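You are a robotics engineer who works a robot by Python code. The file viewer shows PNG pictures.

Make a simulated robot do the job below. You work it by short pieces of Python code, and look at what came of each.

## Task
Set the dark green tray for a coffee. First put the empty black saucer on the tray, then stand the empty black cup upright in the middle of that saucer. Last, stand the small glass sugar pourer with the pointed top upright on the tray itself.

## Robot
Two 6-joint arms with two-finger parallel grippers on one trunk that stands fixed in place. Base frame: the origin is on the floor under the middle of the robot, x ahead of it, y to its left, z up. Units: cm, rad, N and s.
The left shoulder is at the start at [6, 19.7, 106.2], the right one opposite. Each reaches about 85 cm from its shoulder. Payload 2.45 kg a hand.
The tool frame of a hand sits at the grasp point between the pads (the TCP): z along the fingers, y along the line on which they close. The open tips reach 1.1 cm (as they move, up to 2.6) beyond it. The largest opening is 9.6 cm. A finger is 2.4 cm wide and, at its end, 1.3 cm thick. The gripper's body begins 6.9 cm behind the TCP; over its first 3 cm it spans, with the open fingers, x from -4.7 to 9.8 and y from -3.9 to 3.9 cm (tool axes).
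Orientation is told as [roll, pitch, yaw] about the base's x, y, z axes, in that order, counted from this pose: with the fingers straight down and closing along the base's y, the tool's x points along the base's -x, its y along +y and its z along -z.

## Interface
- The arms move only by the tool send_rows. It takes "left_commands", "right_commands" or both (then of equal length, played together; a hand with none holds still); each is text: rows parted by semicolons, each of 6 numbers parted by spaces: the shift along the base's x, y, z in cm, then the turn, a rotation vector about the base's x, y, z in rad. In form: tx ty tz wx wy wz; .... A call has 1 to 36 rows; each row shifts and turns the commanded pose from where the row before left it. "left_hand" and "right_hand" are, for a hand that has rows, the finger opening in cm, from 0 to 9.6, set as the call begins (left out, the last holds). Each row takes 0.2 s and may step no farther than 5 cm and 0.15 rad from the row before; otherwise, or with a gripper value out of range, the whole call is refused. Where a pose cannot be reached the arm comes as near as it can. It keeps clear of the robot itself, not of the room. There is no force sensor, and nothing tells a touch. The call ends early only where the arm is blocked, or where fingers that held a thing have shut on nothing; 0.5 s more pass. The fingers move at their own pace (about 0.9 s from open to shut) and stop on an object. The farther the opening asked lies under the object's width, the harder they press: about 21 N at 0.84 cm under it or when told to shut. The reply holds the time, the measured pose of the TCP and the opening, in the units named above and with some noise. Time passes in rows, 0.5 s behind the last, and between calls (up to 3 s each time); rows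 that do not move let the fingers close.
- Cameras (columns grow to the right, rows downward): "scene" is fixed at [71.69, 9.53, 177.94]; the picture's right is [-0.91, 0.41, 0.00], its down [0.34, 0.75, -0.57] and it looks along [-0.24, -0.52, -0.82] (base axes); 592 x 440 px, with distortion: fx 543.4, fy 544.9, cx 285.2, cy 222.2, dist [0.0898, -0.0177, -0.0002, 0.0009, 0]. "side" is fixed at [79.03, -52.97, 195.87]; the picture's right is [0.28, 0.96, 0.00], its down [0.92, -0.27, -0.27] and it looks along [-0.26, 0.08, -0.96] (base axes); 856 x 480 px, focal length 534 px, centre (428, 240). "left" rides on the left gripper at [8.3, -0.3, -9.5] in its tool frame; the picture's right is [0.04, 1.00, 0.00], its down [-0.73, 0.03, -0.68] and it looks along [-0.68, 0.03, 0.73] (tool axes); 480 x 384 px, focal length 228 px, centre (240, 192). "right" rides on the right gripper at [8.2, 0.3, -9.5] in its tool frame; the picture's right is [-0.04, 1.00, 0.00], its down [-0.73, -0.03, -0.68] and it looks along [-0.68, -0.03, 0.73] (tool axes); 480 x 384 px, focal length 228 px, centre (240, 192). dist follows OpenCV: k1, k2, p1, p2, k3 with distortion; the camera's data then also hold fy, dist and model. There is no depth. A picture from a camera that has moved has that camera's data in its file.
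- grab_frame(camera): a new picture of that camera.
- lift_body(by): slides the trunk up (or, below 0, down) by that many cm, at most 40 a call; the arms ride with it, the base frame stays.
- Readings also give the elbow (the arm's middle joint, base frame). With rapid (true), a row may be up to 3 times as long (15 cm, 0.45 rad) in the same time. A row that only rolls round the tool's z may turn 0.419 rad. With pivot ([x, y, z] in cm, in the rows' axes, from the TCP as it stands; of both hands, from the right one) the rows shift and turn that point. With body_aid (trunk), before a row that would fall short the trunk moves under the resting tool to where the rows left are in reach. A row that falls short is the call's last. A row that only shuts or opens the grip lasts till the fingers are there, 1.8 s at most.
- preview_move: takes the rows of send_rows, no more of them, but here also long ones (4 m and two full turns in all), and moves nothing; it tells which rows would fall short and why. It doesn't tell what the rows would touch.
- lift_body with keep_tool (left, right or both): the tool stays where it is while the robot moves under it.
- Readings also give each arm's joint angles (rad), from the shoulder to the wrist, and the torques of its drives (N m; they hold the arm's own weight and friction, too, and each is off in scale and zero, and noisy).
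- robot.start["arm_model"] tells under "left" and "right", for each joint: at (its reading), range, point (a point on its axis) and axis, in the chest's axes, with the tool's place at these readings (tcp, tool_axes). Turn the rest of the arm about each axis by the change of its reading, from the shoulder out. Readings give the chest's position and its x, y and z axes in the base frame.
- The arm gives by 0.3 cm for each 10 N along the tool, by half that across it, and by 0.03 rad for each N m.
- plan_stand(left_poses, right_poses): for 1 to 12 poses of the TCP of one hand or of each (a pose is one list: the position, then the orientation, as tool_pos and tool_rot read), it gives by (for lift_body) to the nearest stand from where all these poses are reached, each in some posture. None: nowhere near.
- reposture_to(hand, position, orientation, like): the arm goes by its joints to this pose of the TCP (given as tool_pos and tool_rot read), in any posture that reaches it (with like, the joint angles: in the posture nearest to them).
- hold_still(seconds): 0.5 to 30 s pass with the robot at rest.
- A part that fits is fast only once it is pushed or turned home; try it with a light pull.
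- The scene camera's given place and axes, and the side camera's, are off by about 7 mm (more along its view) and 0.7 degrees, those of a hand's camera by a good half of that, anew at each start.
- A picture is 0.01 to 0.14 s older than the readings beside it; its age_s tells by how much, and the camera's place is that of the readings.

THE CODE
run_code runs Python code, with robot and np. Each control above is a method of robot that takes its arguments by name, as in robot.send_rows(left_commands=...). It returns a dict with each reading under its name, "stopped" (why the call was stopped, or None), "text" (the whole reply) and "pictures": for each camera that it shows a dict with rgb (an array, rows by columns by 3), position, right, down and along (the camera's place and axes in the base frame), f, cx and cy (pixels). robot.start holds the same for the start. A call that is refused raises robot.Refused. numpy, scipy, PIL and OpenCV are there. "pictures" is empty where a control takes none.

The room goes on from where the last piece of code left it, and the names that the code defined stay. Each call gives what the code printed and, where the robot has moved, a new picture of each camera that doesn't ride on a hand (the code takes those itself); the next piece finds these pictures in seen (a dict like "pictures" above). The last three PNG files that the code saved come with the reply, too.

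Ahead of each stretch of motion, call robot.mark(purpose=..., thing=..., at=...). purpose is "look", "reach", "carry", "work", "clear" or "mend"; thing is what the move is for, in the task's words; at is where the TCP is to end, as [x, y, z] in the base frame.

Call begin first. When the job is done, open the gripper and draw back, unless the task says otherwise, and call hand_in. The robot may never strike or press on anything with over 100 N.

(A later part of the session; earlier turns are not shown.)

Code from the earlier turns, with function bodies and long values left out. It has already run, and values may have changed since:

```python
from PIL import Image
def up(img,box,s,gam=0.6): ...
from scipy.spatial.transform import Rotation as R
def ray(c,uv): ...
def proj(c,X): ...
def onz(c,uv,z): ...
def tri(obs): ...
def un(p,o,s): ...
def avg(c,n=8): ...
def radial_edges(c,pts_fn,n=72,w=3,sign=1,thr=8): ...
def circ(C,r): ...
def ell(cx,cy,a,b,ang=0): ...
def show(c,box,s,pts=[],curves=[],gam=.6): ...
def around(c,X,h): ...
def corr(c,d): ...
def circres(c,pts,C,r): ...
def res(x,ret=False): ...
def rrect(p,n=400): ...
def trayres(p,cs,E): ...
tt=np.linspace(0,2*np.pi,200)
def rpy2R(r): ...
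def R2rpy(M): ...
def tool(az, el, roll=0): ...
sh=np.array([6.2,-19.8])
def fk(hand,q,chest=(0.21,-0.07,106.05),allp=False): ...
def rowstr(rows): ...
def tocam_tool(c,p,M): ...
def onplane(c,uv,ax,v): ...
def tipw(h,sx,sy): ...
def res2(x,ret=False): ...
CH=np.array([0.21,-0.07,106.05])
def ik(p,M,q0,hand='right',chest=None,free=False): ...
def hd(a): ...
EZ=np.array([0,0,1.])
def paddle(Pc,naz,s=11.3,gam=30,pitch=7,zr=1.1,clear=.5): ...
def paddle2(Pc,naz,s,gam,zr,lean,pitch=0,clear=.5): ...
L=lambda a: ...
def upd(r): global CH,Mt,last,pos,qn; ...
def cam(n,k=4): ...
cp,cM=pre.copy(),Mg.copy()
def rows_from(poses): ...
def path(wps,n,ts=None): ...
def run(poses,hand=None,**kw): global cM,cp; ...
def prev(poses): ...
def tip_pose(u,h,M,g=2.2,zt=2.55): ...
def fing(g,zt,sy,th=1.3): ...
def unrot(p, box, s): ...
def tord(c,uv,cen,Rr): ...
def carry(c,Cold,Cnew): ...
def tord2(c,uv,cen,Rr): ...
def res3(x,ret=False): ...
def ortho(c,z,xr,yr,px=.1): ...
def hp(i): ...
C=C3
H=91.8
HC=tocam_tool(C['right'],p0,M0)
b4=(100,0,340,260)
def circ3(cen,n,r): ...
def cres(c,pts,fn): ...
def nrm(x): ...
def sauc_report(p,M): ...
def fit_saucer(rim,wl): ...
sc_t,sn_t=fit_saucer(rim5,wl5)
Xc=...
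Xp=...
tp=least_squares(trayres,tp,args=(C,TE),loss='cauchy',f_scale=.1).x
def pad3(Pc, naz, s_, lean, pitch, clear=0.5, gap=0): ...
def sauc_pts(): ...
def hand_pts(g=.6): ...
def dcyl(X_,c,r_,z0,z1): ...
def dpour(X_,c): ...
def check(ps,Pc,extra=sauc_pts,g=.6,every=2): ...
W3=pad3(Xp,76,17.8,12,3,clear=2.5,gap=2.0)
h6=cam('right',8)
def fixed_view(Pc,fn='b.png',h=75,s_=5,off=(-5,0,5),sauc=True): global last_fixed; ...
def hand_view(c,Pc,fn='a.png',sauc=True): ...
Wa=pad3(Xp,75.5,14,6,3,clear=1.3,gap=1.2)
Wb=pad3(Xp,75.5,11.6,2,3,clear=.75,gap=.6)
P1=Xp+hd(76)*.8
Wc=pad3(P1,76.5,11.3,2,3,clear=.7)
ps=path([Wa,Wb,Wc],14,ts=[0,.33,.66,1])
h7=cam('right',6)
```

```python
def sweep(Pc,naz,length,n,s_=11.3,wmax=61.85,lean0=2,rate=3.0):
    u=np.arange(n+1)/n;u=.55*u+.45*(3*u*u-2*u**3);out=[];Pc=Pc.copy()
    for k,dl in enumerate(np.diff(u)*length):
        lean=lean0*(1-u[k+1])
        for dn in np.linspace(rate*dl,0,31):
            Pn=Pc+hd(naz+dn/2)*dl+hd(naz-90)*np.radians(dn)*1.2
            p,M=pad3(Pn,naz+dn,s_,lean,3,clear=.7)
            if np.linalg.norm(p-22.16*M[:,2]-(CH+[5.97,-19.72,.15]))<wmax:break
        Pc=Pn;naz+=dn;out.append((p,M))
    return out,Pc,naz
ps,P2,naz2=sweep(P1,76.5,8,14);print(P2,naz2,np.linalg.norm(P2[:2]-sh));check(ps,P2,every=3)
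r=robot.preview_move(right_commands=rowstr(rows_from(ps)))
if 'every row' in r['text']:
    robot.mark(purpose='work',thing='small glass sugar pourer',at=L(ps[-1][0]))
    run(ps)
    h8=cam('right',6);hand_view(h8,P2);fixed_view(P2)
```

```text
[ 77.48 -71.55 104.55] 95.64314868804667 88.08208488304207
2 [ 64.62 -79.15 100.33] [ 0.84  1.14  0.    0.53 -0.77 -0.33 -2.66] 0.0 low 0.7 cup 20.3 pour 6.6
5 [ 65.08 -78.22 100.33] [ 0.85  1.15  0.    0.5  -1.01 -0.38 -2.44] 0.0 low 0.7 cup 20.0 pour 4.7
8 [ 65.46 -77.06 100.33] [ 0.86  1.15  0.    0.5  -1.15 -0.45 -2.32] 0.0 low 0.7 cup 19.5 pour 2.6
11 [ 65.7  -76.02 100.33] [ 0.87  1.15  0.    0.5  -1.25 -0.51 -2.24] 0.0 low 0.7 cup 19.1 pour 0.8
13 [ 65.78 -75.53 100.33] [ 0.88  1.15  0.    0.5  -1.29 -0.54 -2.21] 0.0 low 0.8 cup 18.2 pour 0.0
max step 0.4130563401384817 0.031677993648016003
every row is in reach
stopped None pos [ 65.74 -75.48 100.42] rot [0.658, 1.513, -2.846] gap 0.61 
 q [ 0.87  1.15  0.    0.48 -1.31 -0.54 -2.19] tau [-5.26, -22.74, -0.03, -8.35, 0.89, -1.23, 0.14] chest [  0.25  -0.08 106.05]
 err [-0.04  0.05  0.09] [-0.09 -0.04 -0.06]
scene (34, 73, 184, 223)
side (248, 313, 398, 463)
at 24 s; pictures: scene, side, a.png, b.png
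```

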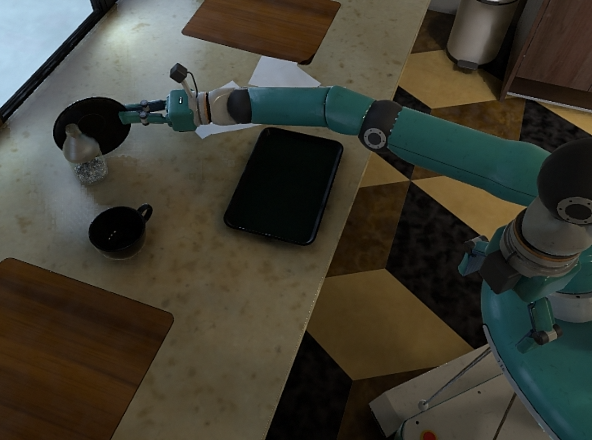

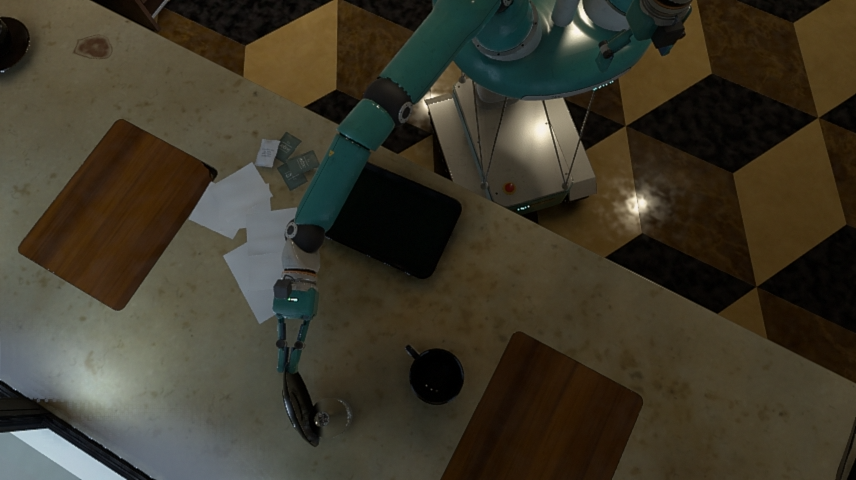

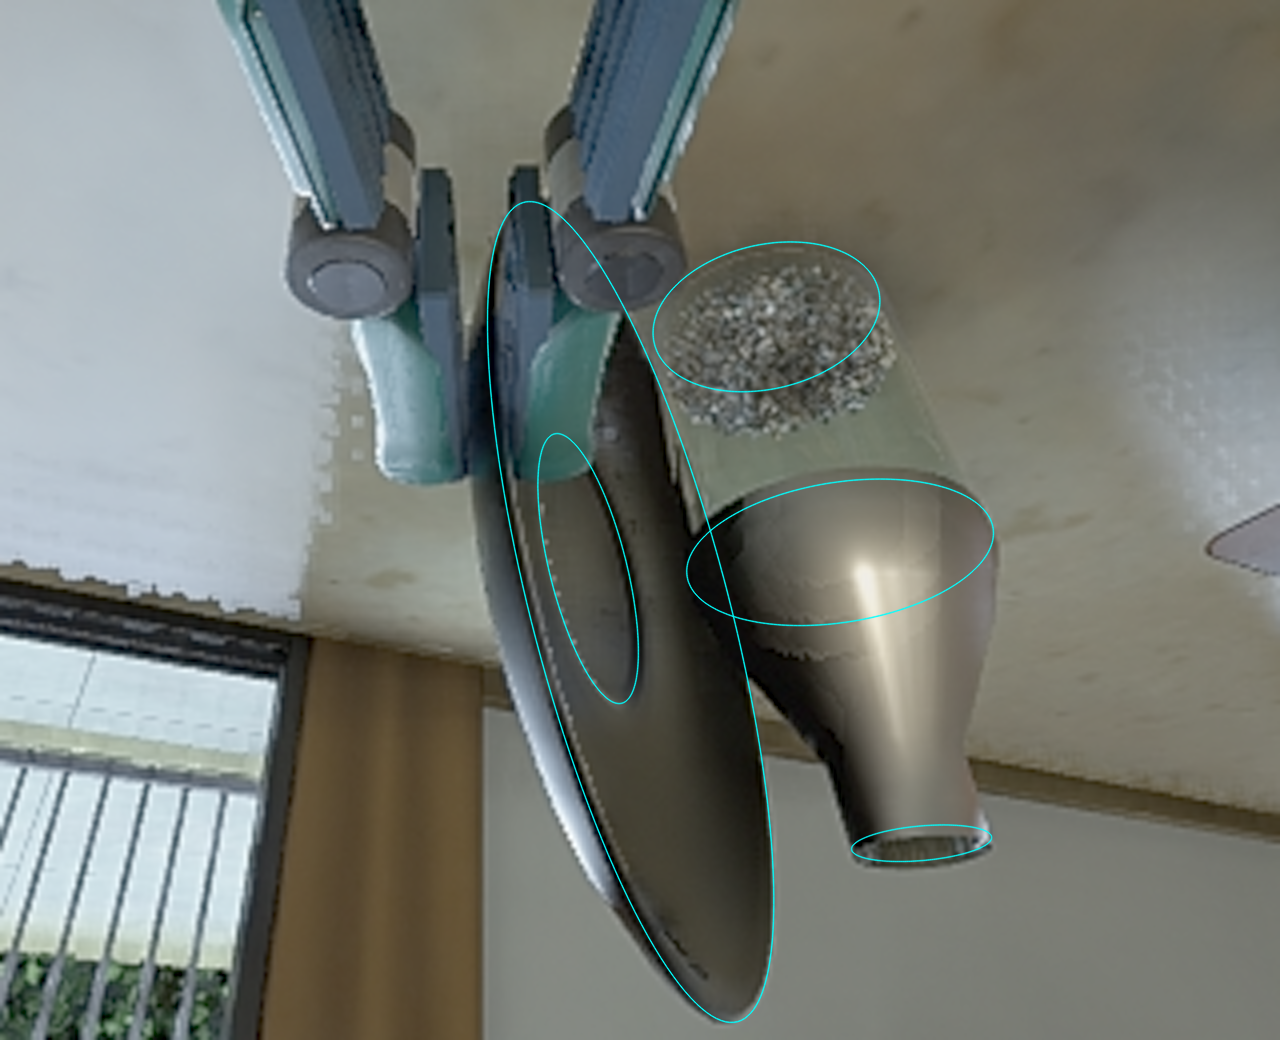

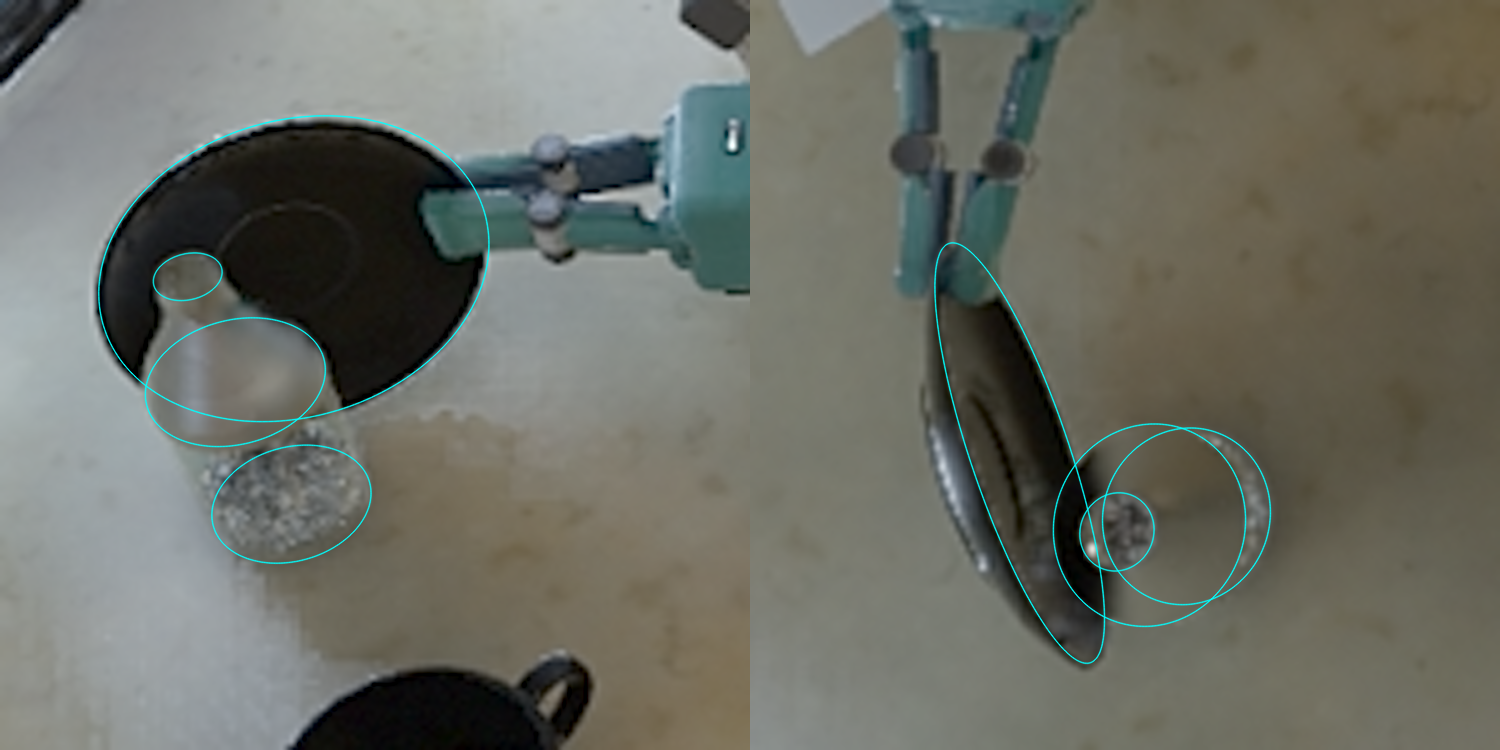

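```python
ps,P3,naz3=sweep(P2,naz2,9,15,lean0=0);print(P3,naz3,np.linalg.norm(P3[:2]-sh),'gap to cup',np.linalg.norm((P3-Xc)[:2])-8.05);check(ps,P3,every=3)
tu=hd(np.degrees(tp[6]));tv=hd(np.degrees(tp[6])-90);TC=np.r_[tp[:2],0]
Sg=TC-4.2*tu;Pg=TC+7.8*tu;print(Sg,Pg)
def tryik(nm,p,M,q0):
    q,e=ik(p,M,q0,free=True);print(nm,p,q,round(e,2));return q
for el in(10,20,28):
  for az in(-25,-15,-5):
    M=tool(az,el,-180);tryik(f'pour grasp {el} {az}',np.r_[P3[:2],H+4.5]-.5*M[:,2],M,[.7,1.1,0,.6,-1.2,-.4,-2.2])
  for az in(-5,10,25):
    M=tool(az,el,-180);tryik(f'  pour place {el} {az}',np.r_[Pg[:2],H+4.9]-.5*M[:,2],M,[.9,.4,0,2.2,-.8,-1,-2.8])
for el in(35,45):
  for az in(-15,-5,5):
    M=tool(az,el,-180);tryik(f'cup grasp {el} {az}',Xc+hd(az+90)*4.5-EZ*1-1.2*M[:,2],M,[.4,1.1,0,.6,-2.2,-.4,-1.2])
  for az in(-25,-10,5):
    M=tool(az,el,-180);tryik(f'  cup place {el} {az}',Sg+EZ*97.6+hd(az+90)*4.5-1.2*M[:,2],M,[.9,.4,0,2.2,-1.2,-.6,-2.5])
```

```text
[ 75.59 -62.78 104.55] 113.18954868804667 81.6231208569876 gap to cup 3.092693841155919
2 [ 65.87 -74.69 100.33] [ 0.88  1.15  0.    0.5  -1.34 -0.59 -2.17] 0.0 low 0.8 cup 16.8 pour 7.5
5 [ 65.94 -73.5  100.33] [ 0.89  1.14  0.    0.5  -1.41 -0.65 -2.12] 0.0 low 0.8 cup 14.7 pour 5.6
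8 [ 65.9  -72.17 100.33] [ 0.9   1.14  0.    0.51 -1.46 -0.72 -2.08] 0.0 low 0.8 cup 12.3 pour 3.4
11 [ 65.78 -70.96 100.33] [ 0.9   1.14  0.    0.5  -1.51 -0.79 -2.05] 0.0 low 0.8 cup 10.0 pour 1.4
14 [ 65.64 -70.11 100.33] [ 0.91  1.14  0.    0.5  -1.54 -0.84 -2.03] 0.0 low 0.8 cup 8.5 pour 0.0
max step 0.44737645747087684 0.02563539605329277
every row is in reach
[ 40.22 -55.56   0.  ] [ 48.09 -46.51   0.  ]
pour grasp 10 -25 [ 75.14 -62.58  96.39] [ 0.6   1.1   0.    0.81 -0.4  -0.34 -3.08] 0.0
pour grasp 10 -15 [ 75.11 -62.66  96.39] [ 0.66  1.14  0.    0.68 -1.15 -0.39 -2.39] 0.0
pour grasp 10 -5 [ 75.1  -62.74  96.39] [ 0.71  1.33  0.    0.23 -1.83 -0.57 -1.7 ] 0.31
  pour place 10 -5 [ 47.6  -46.47  96.79] [ 0.91  0.46  0.    2.3  -0.84 -1.17 -3.21] 0.0
  pour place 10 10 [ 47.61 -46.6   96.79] [ 0.99  0.49  0.    2.11 -1.27 -1.14 -2.97] 0.0
  pour place 10 25 [ 47.65 -46.72  96.79] [ 1.03  0.56  0.    1.88 -1.64 -1.21 -2.73] 0.0
pour grasp 20 -25 [ 75.16 -62.59  96.47] [ 0.58  1.08  0.    0.72 -0.91 -0.07 -2.57] 0.0
pour grasp 20 -15 [ 75.13 -62.66  96.47] [ 0.63  1.14  0.    0.56 -2.   -0.29 -1.54] 0.0
pour grasp 20 -5 [ 75.12 -62.74  96.47] [ 0.68  1.28  0.    0.23 -2.23 -0.57 -1.33] 0.78
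  pour place 20 -5 [ 47.63 -46.47  96.87] [ 0.86  0.35  0.    2.29 -0.84 -0.9  -3.13] 0.0
  pour place 20 10 [ 47.63 -46.59  96.87] [ 0.95  0.39  0.    2.11 -1.34 -0.92 -2.84] 0.0
  pour place 20 25 [ 47.67 -46.71  96.87] [ 0.99  0.47  0.    1.89 -1.74 -1.04 -2.6 ] 0.0
pour grasp 28 -25 [ 75.19 -62.6   96.53] [ 0.56  1.13  0.    0.51 -3.17 -0.25 -0.3 ] 0.0
pour grasp 28 -15 [ 75.16 -62.67  96.53] [ 0.61  1.25  0.    0.23 -2.75 -0.5  -0.78] 0.26
pour grasp 28 -5 [ 75.15 -62.75  96.53] [ 0.66  1.24  0.    0.23 -2.52 -0.61 -1.08] 1.58
  pour place 28 -5 [ 47.65 -46.47  96.93] [ 0.81  0.28  0.    2.26 -0.87 -0.68 -3.03] 0.0
  pour place 28 10 [ 47.66 -46.59  96.93] [ 0.9   0.33  0.    2.09 -1.44 -0.74 -2.69] 0.0
  pour place 28 25 [ 47.69 -46.7   96.93] [ 0.94  0.41  0.    1.88 -1.85 -0.91 -2.46] 0.0
cup grasp 35 -15 [ 76.24 -47.05  97.39] [ 0.36  0.89  0.    1.05 -3.8  -0.15  0.31] 0.0
cup grasp 35 -5 [ 75.44 -47.08  97.39] [ 0.42  0.87  0.    1.04 -2.7  -0.22 -0.89] 0.0
cup grasp 35 5 [ 74.66 -47.25  97.39] [ 0.48  0.89  0.    0.97 -2.46 -0.42 -1.25] 0.0
  cup place 35 -25 [ 41.23 -51.07  98.29] [ 0.84  0.11  0.    2.36 -0.43 -0.5  -3.2 ] 0.0
  cup place 35 -10 [ 40.03 -50.96  98.29] [ 1.    0.12  0.    2.28 -1.19 -0.57 -2.74] 0.0
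  cup place 35 5 [ 38.85 -51.17  98.29] [ 1.11  0.17  0.    2.14 -1.71 -0.75 -2.48] 0.0
cup grasp 45 -15 [ 76.37 -47.08  97.55] [ 0.34  0.97  0.    0.77 -3.48 -0.51  0.  ] 0.0
cup grasp 45 -5 [ 75.57 -47.09  97.55] [ 0.39  0.95  0.    0.78 -3.16 -0.54 -0.43] 0.0
cup grasp 45 5 [ 74.79 -47.24  97.55] [ 0.44  0.97  0.    0.7  -2.93 -0.67 -0.78] 0.0
  cup place 45 -25 [ 41.35 -51.13  98.45] [ 0.77  0.08  0.    2.25 -0.42 -0.18 -3.16] 0.0
  cup place 45 -10 [ 40.16 -50.98  98.45] [ 0.91  0.08  0.    2.2  -1.6  -0.34 -2.27] 0.0
  cup place 45 5 [ 38.98 -51.15  98.45] [ 1.02  0.13  0.    2.08 -2.01 -0.59 -2.12] 0.0
at 24 s; pictures: scene, side
```

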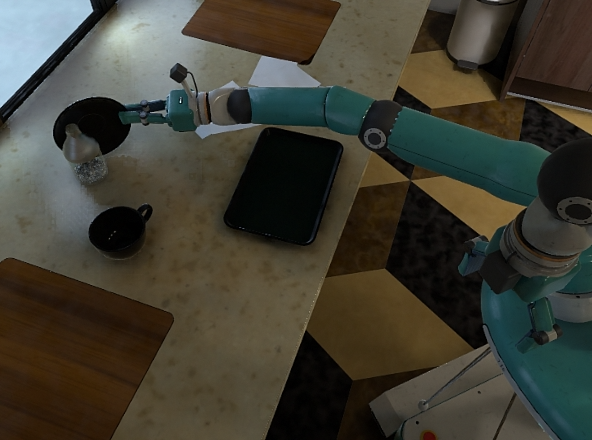

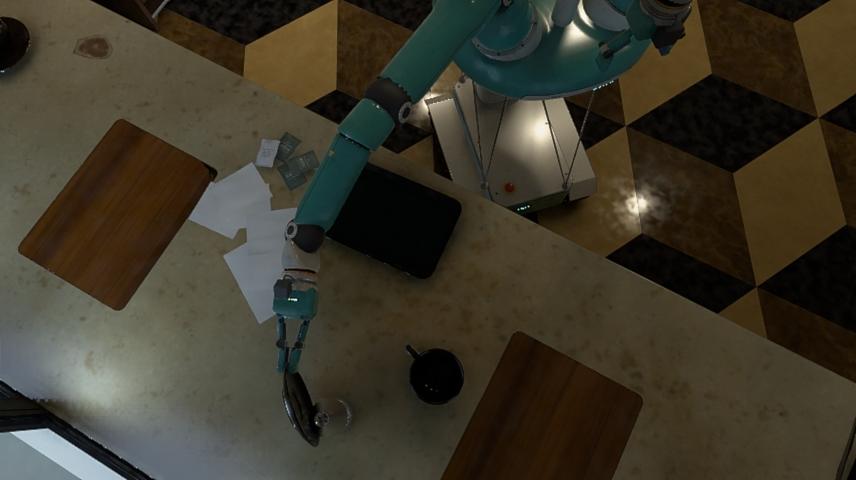

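```python
ps,P3,naz3=sweep(P2,naz2,9,14,lean0=0)
robot.mark(purpose='work',thing='small glass sugar pourer',at=L(ps[-1][0]))
run(ps)
h9=cam('right',6);hand_view(h9,P3);fixed_view(P3)
inner=lambda a_,b_,z:rrect([tp[0],tp[1],z,a_,b_,1.2,tp[6]])(tt)
Sg=TC+4.2*tu;Pg=TC-8*tu+1.8*tv
ims=[show(C[c],around(C[c],tp[:3],85),4,curves=[proj(C[c],inner(12.2,7.7,H+.3)),proj(C[c],circ(Sg+EZ*(H+.3),7.4)(tt)),proj(C[c],circ(Pg+EZ*(H+.3),3.1)(tt))],gam=.4) for c in ['scene','side','right']]
Image.fromarray(np.hstack(ims)).save('c.png')
```

```text
stopped None pos [ 65.65 -70.21 100.31] rot [0.637, 1.513, -2.557] gap 0.61 
 q [ 0.91  1.18  0.    0.42 -1.58 -0.84 -1.96] tau [-5.97, -23.12, -0.12, -7.45, 1.5, -0.78, 0.08] chest [  0.25  -0.09 106.05]
 err [ 0.01 -0.1  -0.02] [-0.02 -0.03  0.14]
scene (56, 102, 206, 252)
side (293, 288, 443, 438)
at 28 s; pictures: scene, side, a.png, b.png
```

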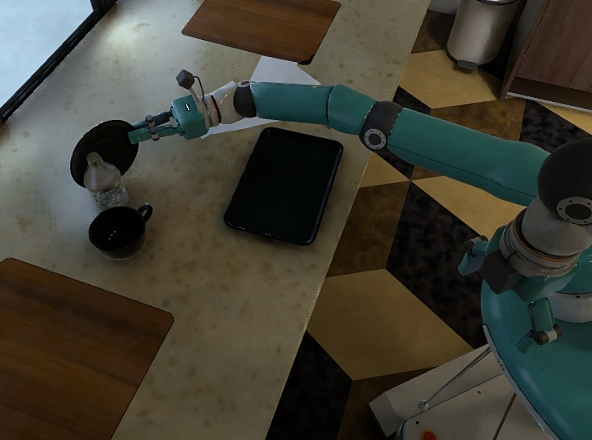

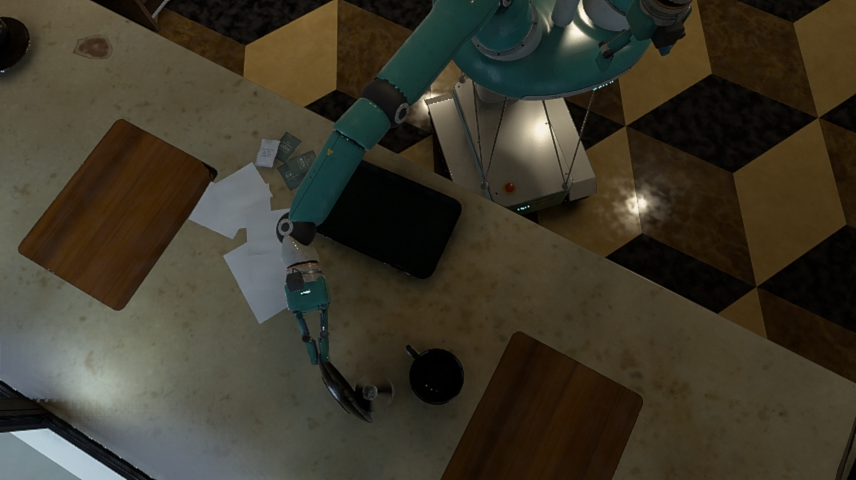

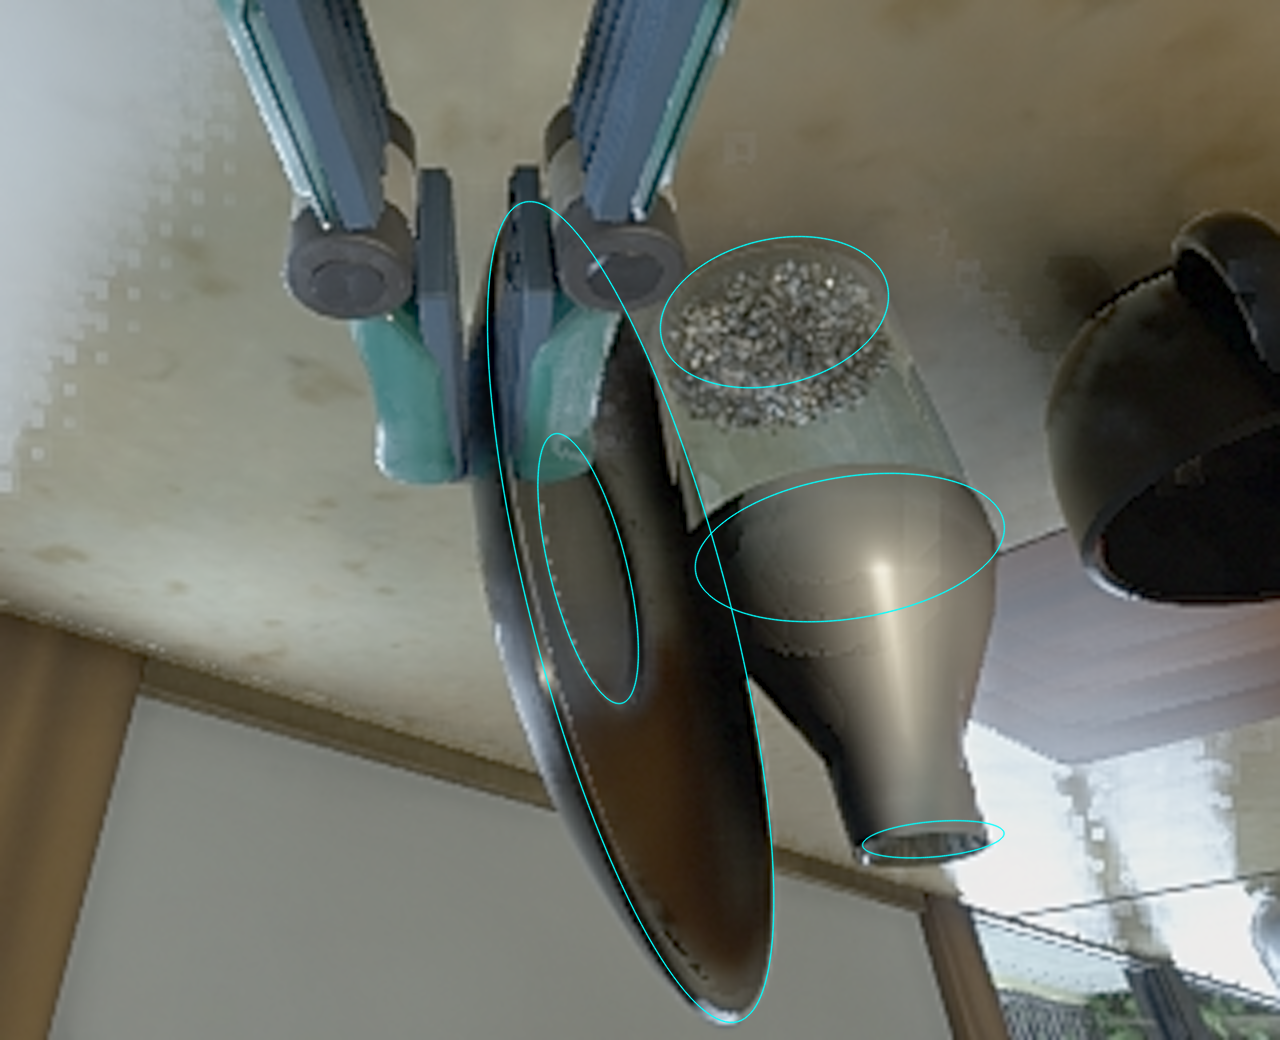

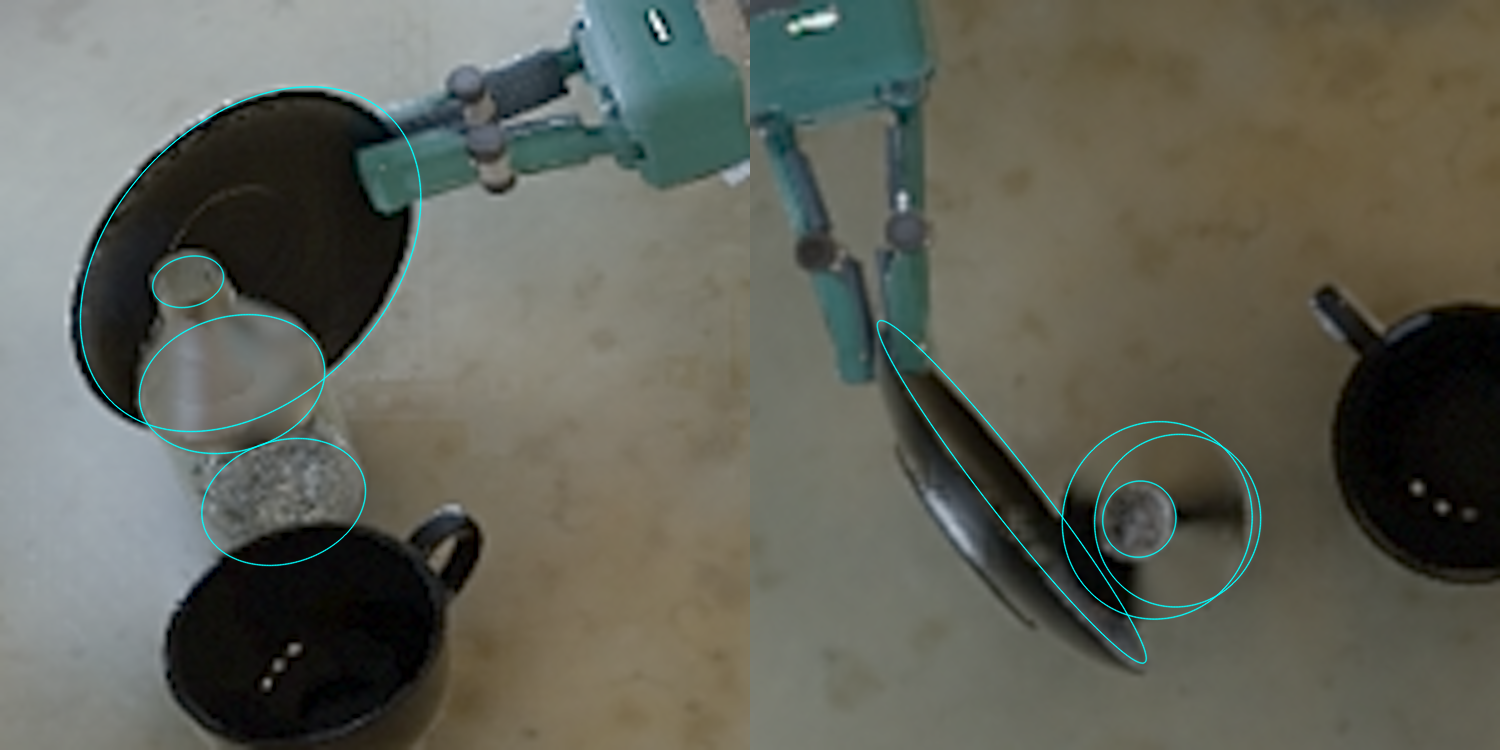

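```python
P3=np.array([75.62,-62.95,104.55])
TF=H+.35
def sauc_pose(cen,az,tilt,clear):
    # tilt: far side down, deg
    M=tool(az,26.4+tilt,-90);n=M@sn_t;side=hd(az+90)
    M=R.from_rotvec(hd(az)*np.arcsin(n@side)).as_matrix()@M
    X_=sauc_pts()@M.T;p=np.r_[cen[:2],0]-M@(sc_t-1.95*sn_t);p[2]=TF+clear-X_[:,2].min()
    return p,M
for tl in(0,3,5,7):
    p,M=sauc_pose(Sg,0,tl,0);print(tl,p,M@sn_t,'finger above floor',(p+hand_pts()@M.T)[:,2].min()-TF)
Wh=sauc_pose(Sg,0,5,2.2)
R1=pad3(P3,106,16.5,6,4,clear=2.2,gap=2.2)
ps=path([R1,(np.array([48.5,-64,102.5]),tool(-4,15,-135)),(Wh[0]+[1,-2.5,2.2],tool(0,28,-97)),Wh],27,ts=[0,.2,.55,.87,1]);check(ps,P3)
Image.fromarray(np.hstack(ims)).save('d.png')
```

```text
0 [ 37.59 -49.19  94.39] [ 0. -0.  1.] finger above floor -0.3577058801585764
3 [ 37.72 -49.18  94.99] [ 0.05 -0.    1.  ] finger above floor 0.15673416431181408
5 [ 37.82 -49.18  95.38] [ 0.09 -0.    1.  ] finger above floor 0.4995252271361892
7 [ 37.93 -49.18  95.77] [ 0.12 -0.    0.99] finger above floor 0.8416938282269228
1 [ 64.86 -71.16 100.71] [ 0.92  1.11  0.    0.54 -1.53 -0.82 -2.04] 0.0 low 1.1 cup 9.7 pour 0.8
3 [ 63.58 -72.35 101.25] [ 0.93  1.05  0.    0.63 -1.49 -0.79 -2.07] 0.0 low 1.5 cup 11.3 pour 1.9
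5 [ 61.8  -73.21 101.78] [ 0.95  0.97  0.    0.77 -1.45 -0.77 -2.09] 0.0 low 2.0 cup 12.5 pour 2.7
7 [ 59.45 -73.12 102.06] [ 0.98  0.88  0.    0.92 -1.42 -0.78 -2.09] 0.0 low 2.4 cup 12.6 pour 2.8
9 [ 56.37 -71.36 102.27] [ 1.01  0.75  0.    1.15 -1.39 -0.82 -2.02] 0.0 low 3.0 cup 11.2 pour 2.8
11 [ 52.84 -68.3  102.42] [ 1.04  0.62  0.    1.39 -1.39 -0.86 -1.88] 0.0 low 4.1 cup 10.0 pour 4.8
13 [ 49.34 -64.83 102.5 ] [ 1.07  0.5   0.    1.6  -1.42 -0.9  -1.7 ] 0.0 low 5.5 cup 10.5 pour 8.4
15 [ 46.01 -61.36 102.3 ] [ 1.11  0.39  0.    1.78 -1.45 -0.92 -1.54] 0.0 low 6.4 cup 12.1 pour 11.9
17 [ 42.65 -57.35 101.57] [ 1.13  0.28  0.    1.97 -1.48 -0.9  -1.39] 0.0 low 6.6 cup 14.1 pour 15.4
19 [ 40.08 -53.83 100.61] [ 1.14  0.2   0.    2.12 -1.5  -0.86 -1.26] 0.0 low 6.0 cup 15.9 pour 18.5
21 [ 38.74 -51.52  99.7 ] [ 1.14  0.16  0.    2.21 -1.49 -0.83 -1.19] 0.0 low 5.1 cup 17.1 pour 20.4
23 [ 38.12 -50.18  98.74] [ 1.14  0.15  0.    2.26 -1.47 -0.8  -1.17] 0.0 low 4.0 cup 17.7 pour 21.5
25 [ 37.85 -49.4   97.88] [ 1.13  0.15  0.    2.29 -1.44 -0.78 -1.18] 0.0 low 2.9 cup 18.0 pour 22.1
26 [ 37.82 -49.18  97.58] [ 1.12  0.15  0.    2.3  -1.42 -0.77 -1.18] 0.0 low 2.5 cup 18.1 pour 22.2
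max step 2.668564997394167 0.1236807173138496
every row is in reach
at 28 s; pictures: scene, side
```

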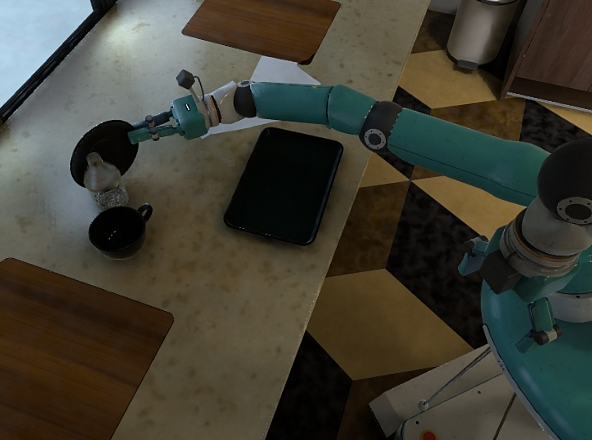

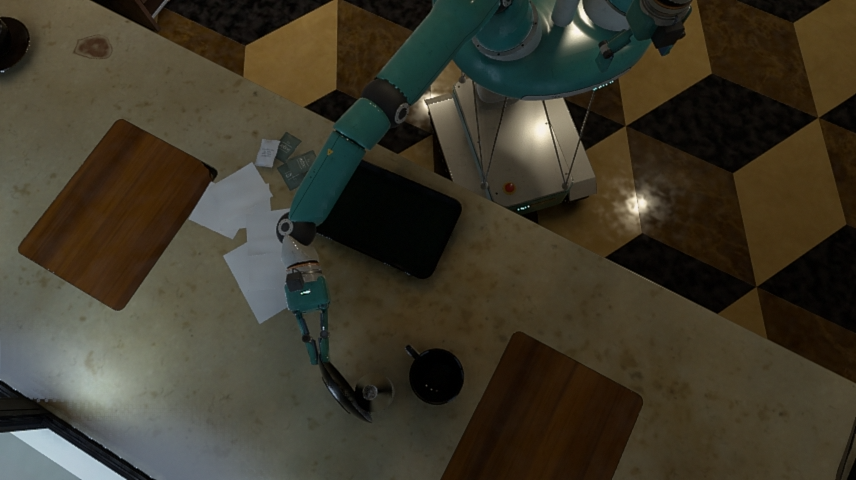

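View /workdir/runs/start0/d.png

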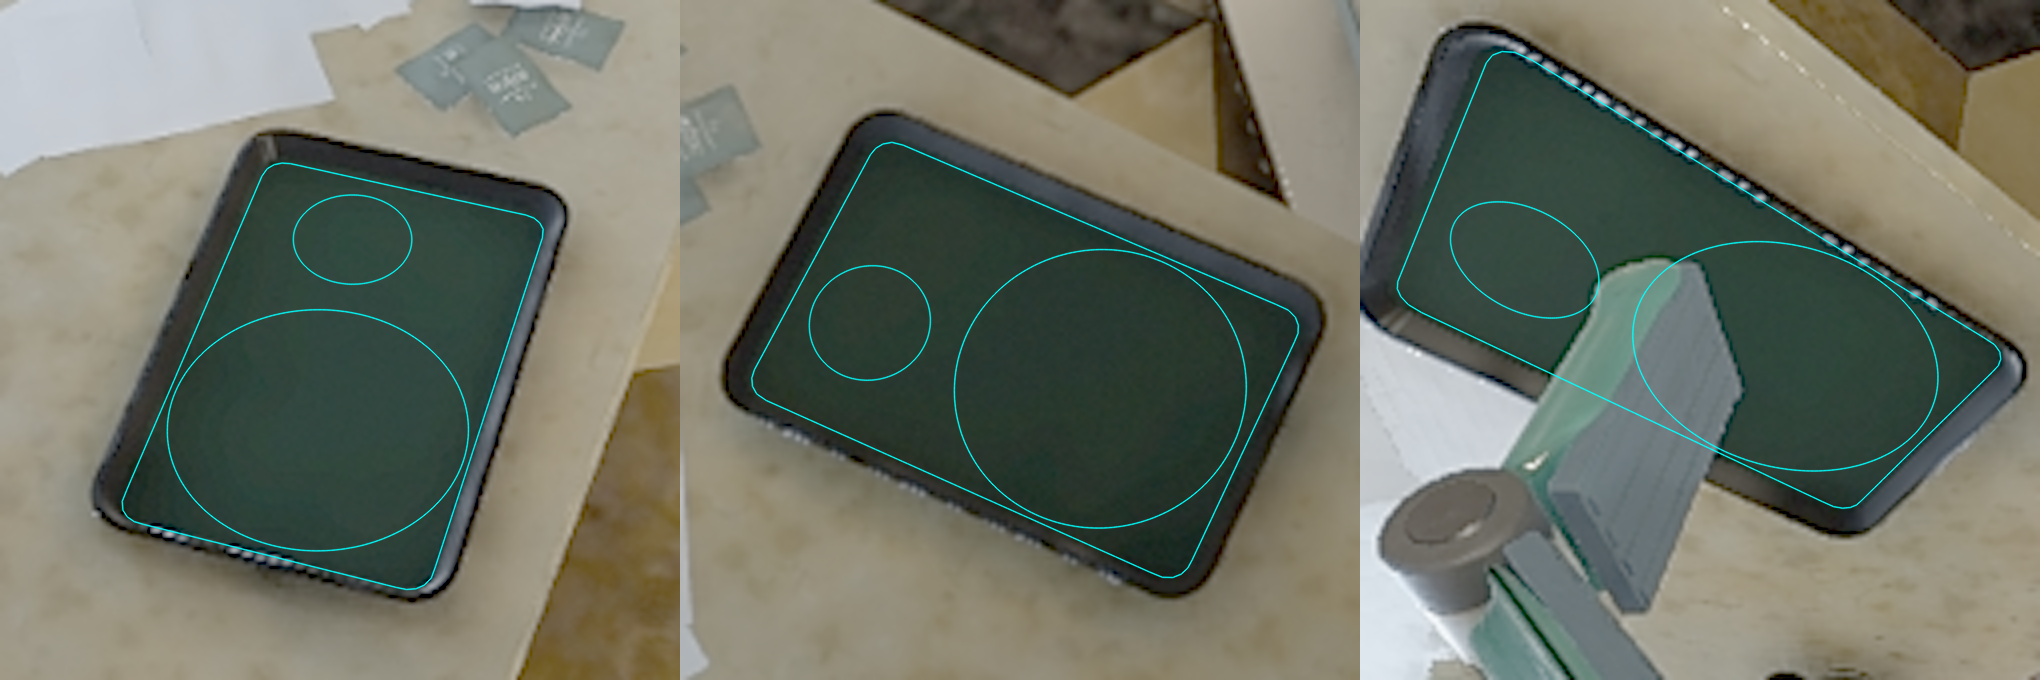

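```python
Wh=sauc_pose(Sg,0,5,1.0);Wp=sauc_pose(Sg,0,5,0)
ps=path([R1,(np.array([48.5,-64,102.5]),tool(-4,15,-135)),(Wh[0]+[.6,-1.5,2.6],tool(0,29,-95)),Wh],28,ts=[0,.2,.53,.85,1])
robot.mark(purpose='carry',thing='empty black saucer',at=L(Wp[0]))
run(ps)
h10=cam('right',8)
def tray_view(c,fn='a.png',extra=[]):
    cv=[proj(HC,circ3(sc_t,sn_t,7.4)(tt)),proj(HC,circ3(sc_t-1.27*sn_t,sn_t,2.68)(tt))]+extra
    for X_ in(inner(12.3,7.8,TF),rrect(tp)(tt)):
        k=(X_-c['position'])@c['along']>3;cv+=[proj(c,X_[i:i+2]) for i in range(len(X_)-1) if k[i] and k[i+1]]
    Image.fromarray(np.rot90(show(c,(100,0,480,330),4,curves=cv,gam=.5),-1)).save(fn)
tray_view(h10)
```

```text
stopped None pos [ 37.95 -49.18  96.55] rot [-1.023, 0.009, 1.576] gap 0.61 
 q [ 1.12  0.18  0.    2.3  -1.4  -0.78 -1.22] tau [-2.28, -12.47, -0.11, -3.91, 0.39, -1.5, 0.06] chest [  0.22  -0.09 106.05]
 err [0.13 0.   0.17] [ 0.04 -0.01  0.3 ]
at 34 s; pictures: scene, side, a.png
```

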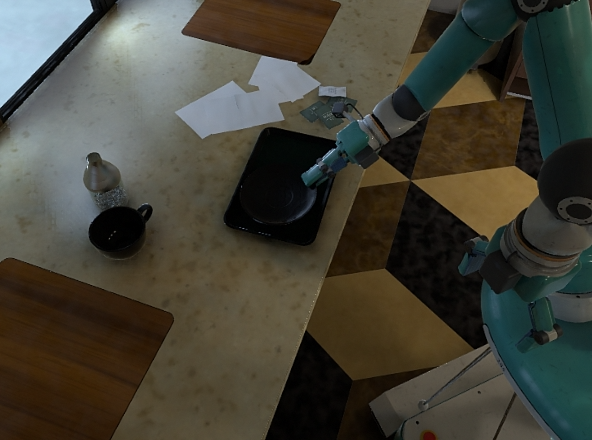

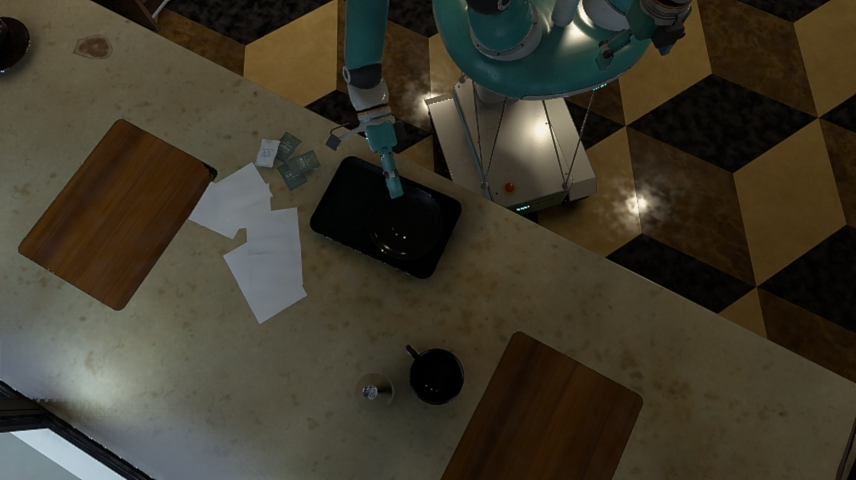

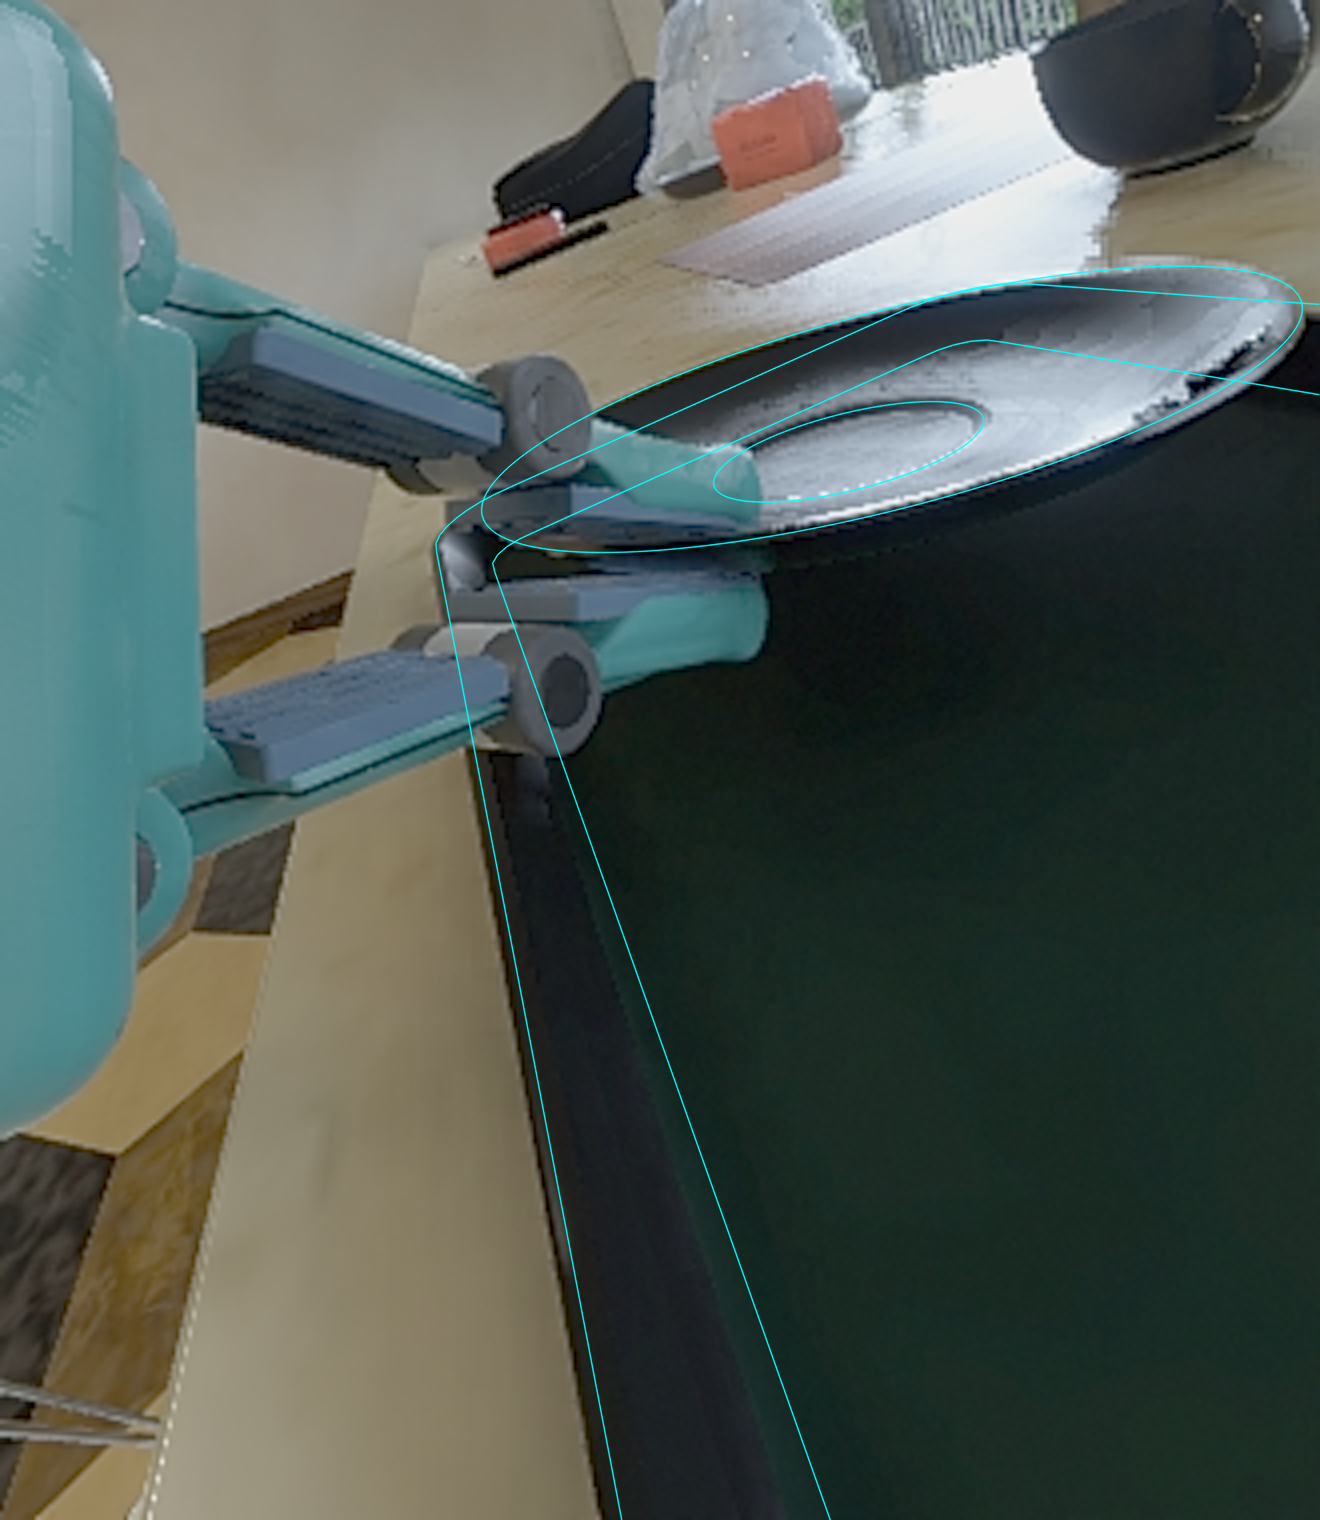

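```python
Wp=sauc_pose(Sg-[.2,0,0],0,6.5,-.3)
run(path([Wp],5))
print('finger above TF',(pos+hand_pts()@Mt.T)[:,2].min()-TF)
h11=cam('right',6);tray_view(h11)
```

```text
stopped None pos [ 37.7  -49.14  95.58] rot [-1.0, 0.009, 1.566] gap 0.61 
 q [ 1.12  0.2   0.    2.3  -1.38 -0.76 -1.25] tau [-1.21, -10.96, -0.05, -2.56, 0.22, -0.92, -0.02] chest [  0.22  -0.07 106.05]
 err [0.   0.04 0.21] [ 0.04 -0.2  -0.27]
finger above TF 0.6681719952501481
at 35 s; pictures: scene, side, a.png
```

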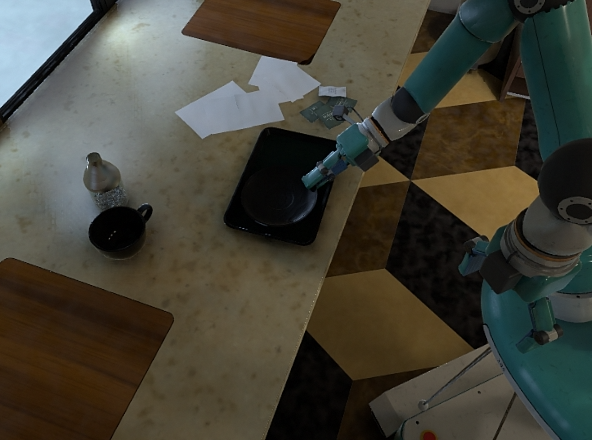

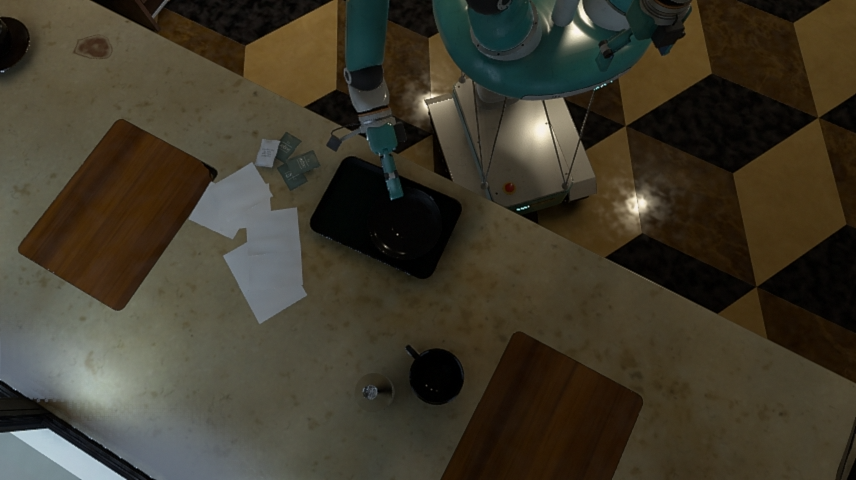

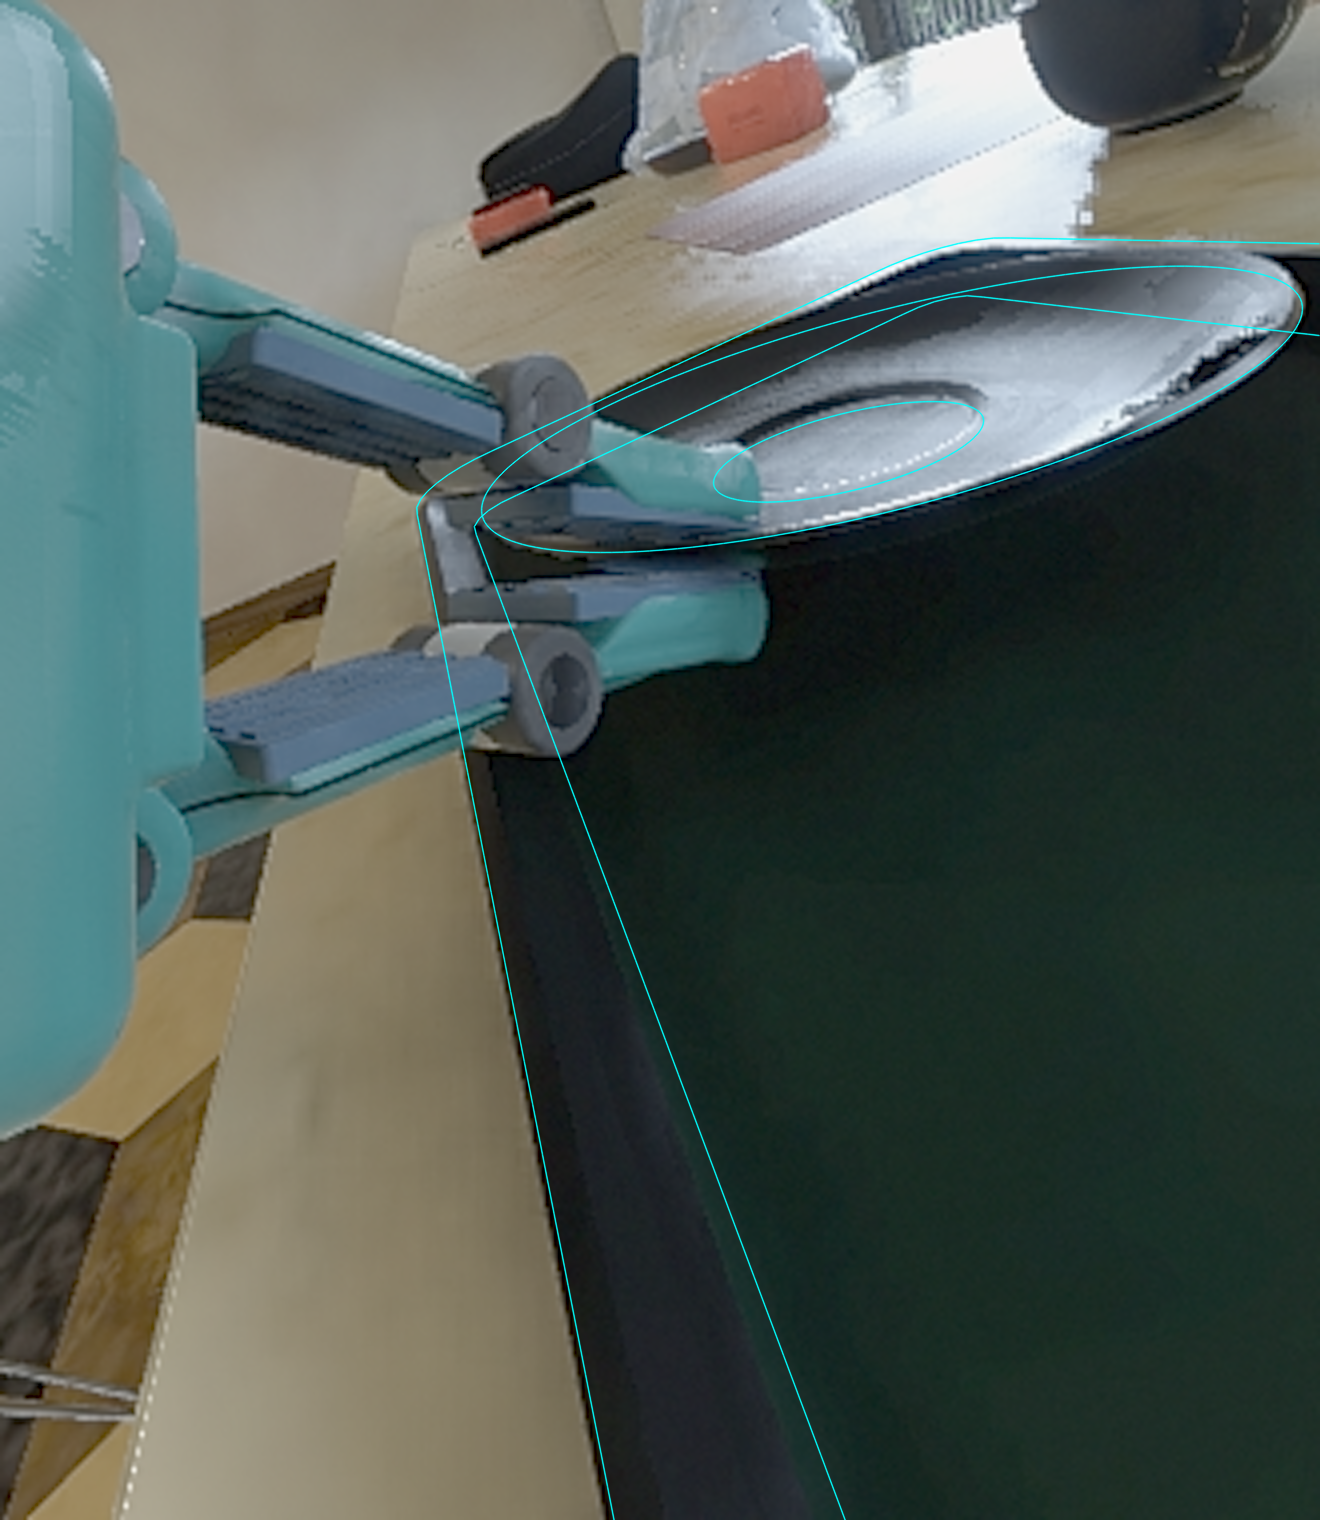

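```python
base=cp.copy()
robot.mark(purpose='clear',thing='empty black saucer',at=L(base+[-3.6,0,3.2]))
run([(base+[0,0,.08],cM)],hand=1.5)
ps=path([(base+[-1.2,0,.12],tool(0,34,-90)),(base+[-2.6,0,.9],tool(0,35,-90)),(base+[-3.6,0,3.2],tool(0,36,-92))],9);prev(ps)
run(ps)
h12=cam('right',6)
Image.fromarray(np.rot90(show(h12,(160,0,480,260),5,curves=[proj(h12,circ(Sg+[-.2,0,TF+1.95],7.4)(tt)),proj(h12,circ(Sg+[-.2,0,TF+.68],2.68)(tt))],gam=.5),-1)).save('a.png')
F={n:cam(n,8) for n in('scene','side')}
Image.fromarray(np.hstack([show(F[n],around(F[n],Sg+EZ*94,60),6,curves=[proj(F[n],circ(Sg+[-.2,0,TF+1.95],7.4)(tt))],gam=.4) for n in F])).save('b.png')
```

```text
stopped None pos [ 37.7  -49.23  95.52] rot [-0.992, 0.006, 1.568] gap 1.5 
 q [ 1.12  0.2   0.    2.3  -1.39 -0.75 -1.23] tau [-2.29, -11.48, -0.04, -3.32, 0.46, -1.24, -0.04] chest [  0.21  -0.09 106.05]
 err [ 0.   -0.05  0.07] [ 0.22  0.26 -0.16]
every row is in reach
stopped None pos [ 34.17 -49.17  98.65] rot [-0.941, 0.029, 1.591] gap 1.5 
 q [ 1.19  0.05  0.    2.31 -1.64 -0.74 -1.03] tau [-1.61, -10.28, -0.12, -3.87, 0.4, -0.85, 0.05] chest [  0.2   -0.06 106.05]
 err [0.07 0.01 0.08] [-0.05  0.07 -0.02]
at 39 s; pictures: scene, side, a.png, b.png
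```

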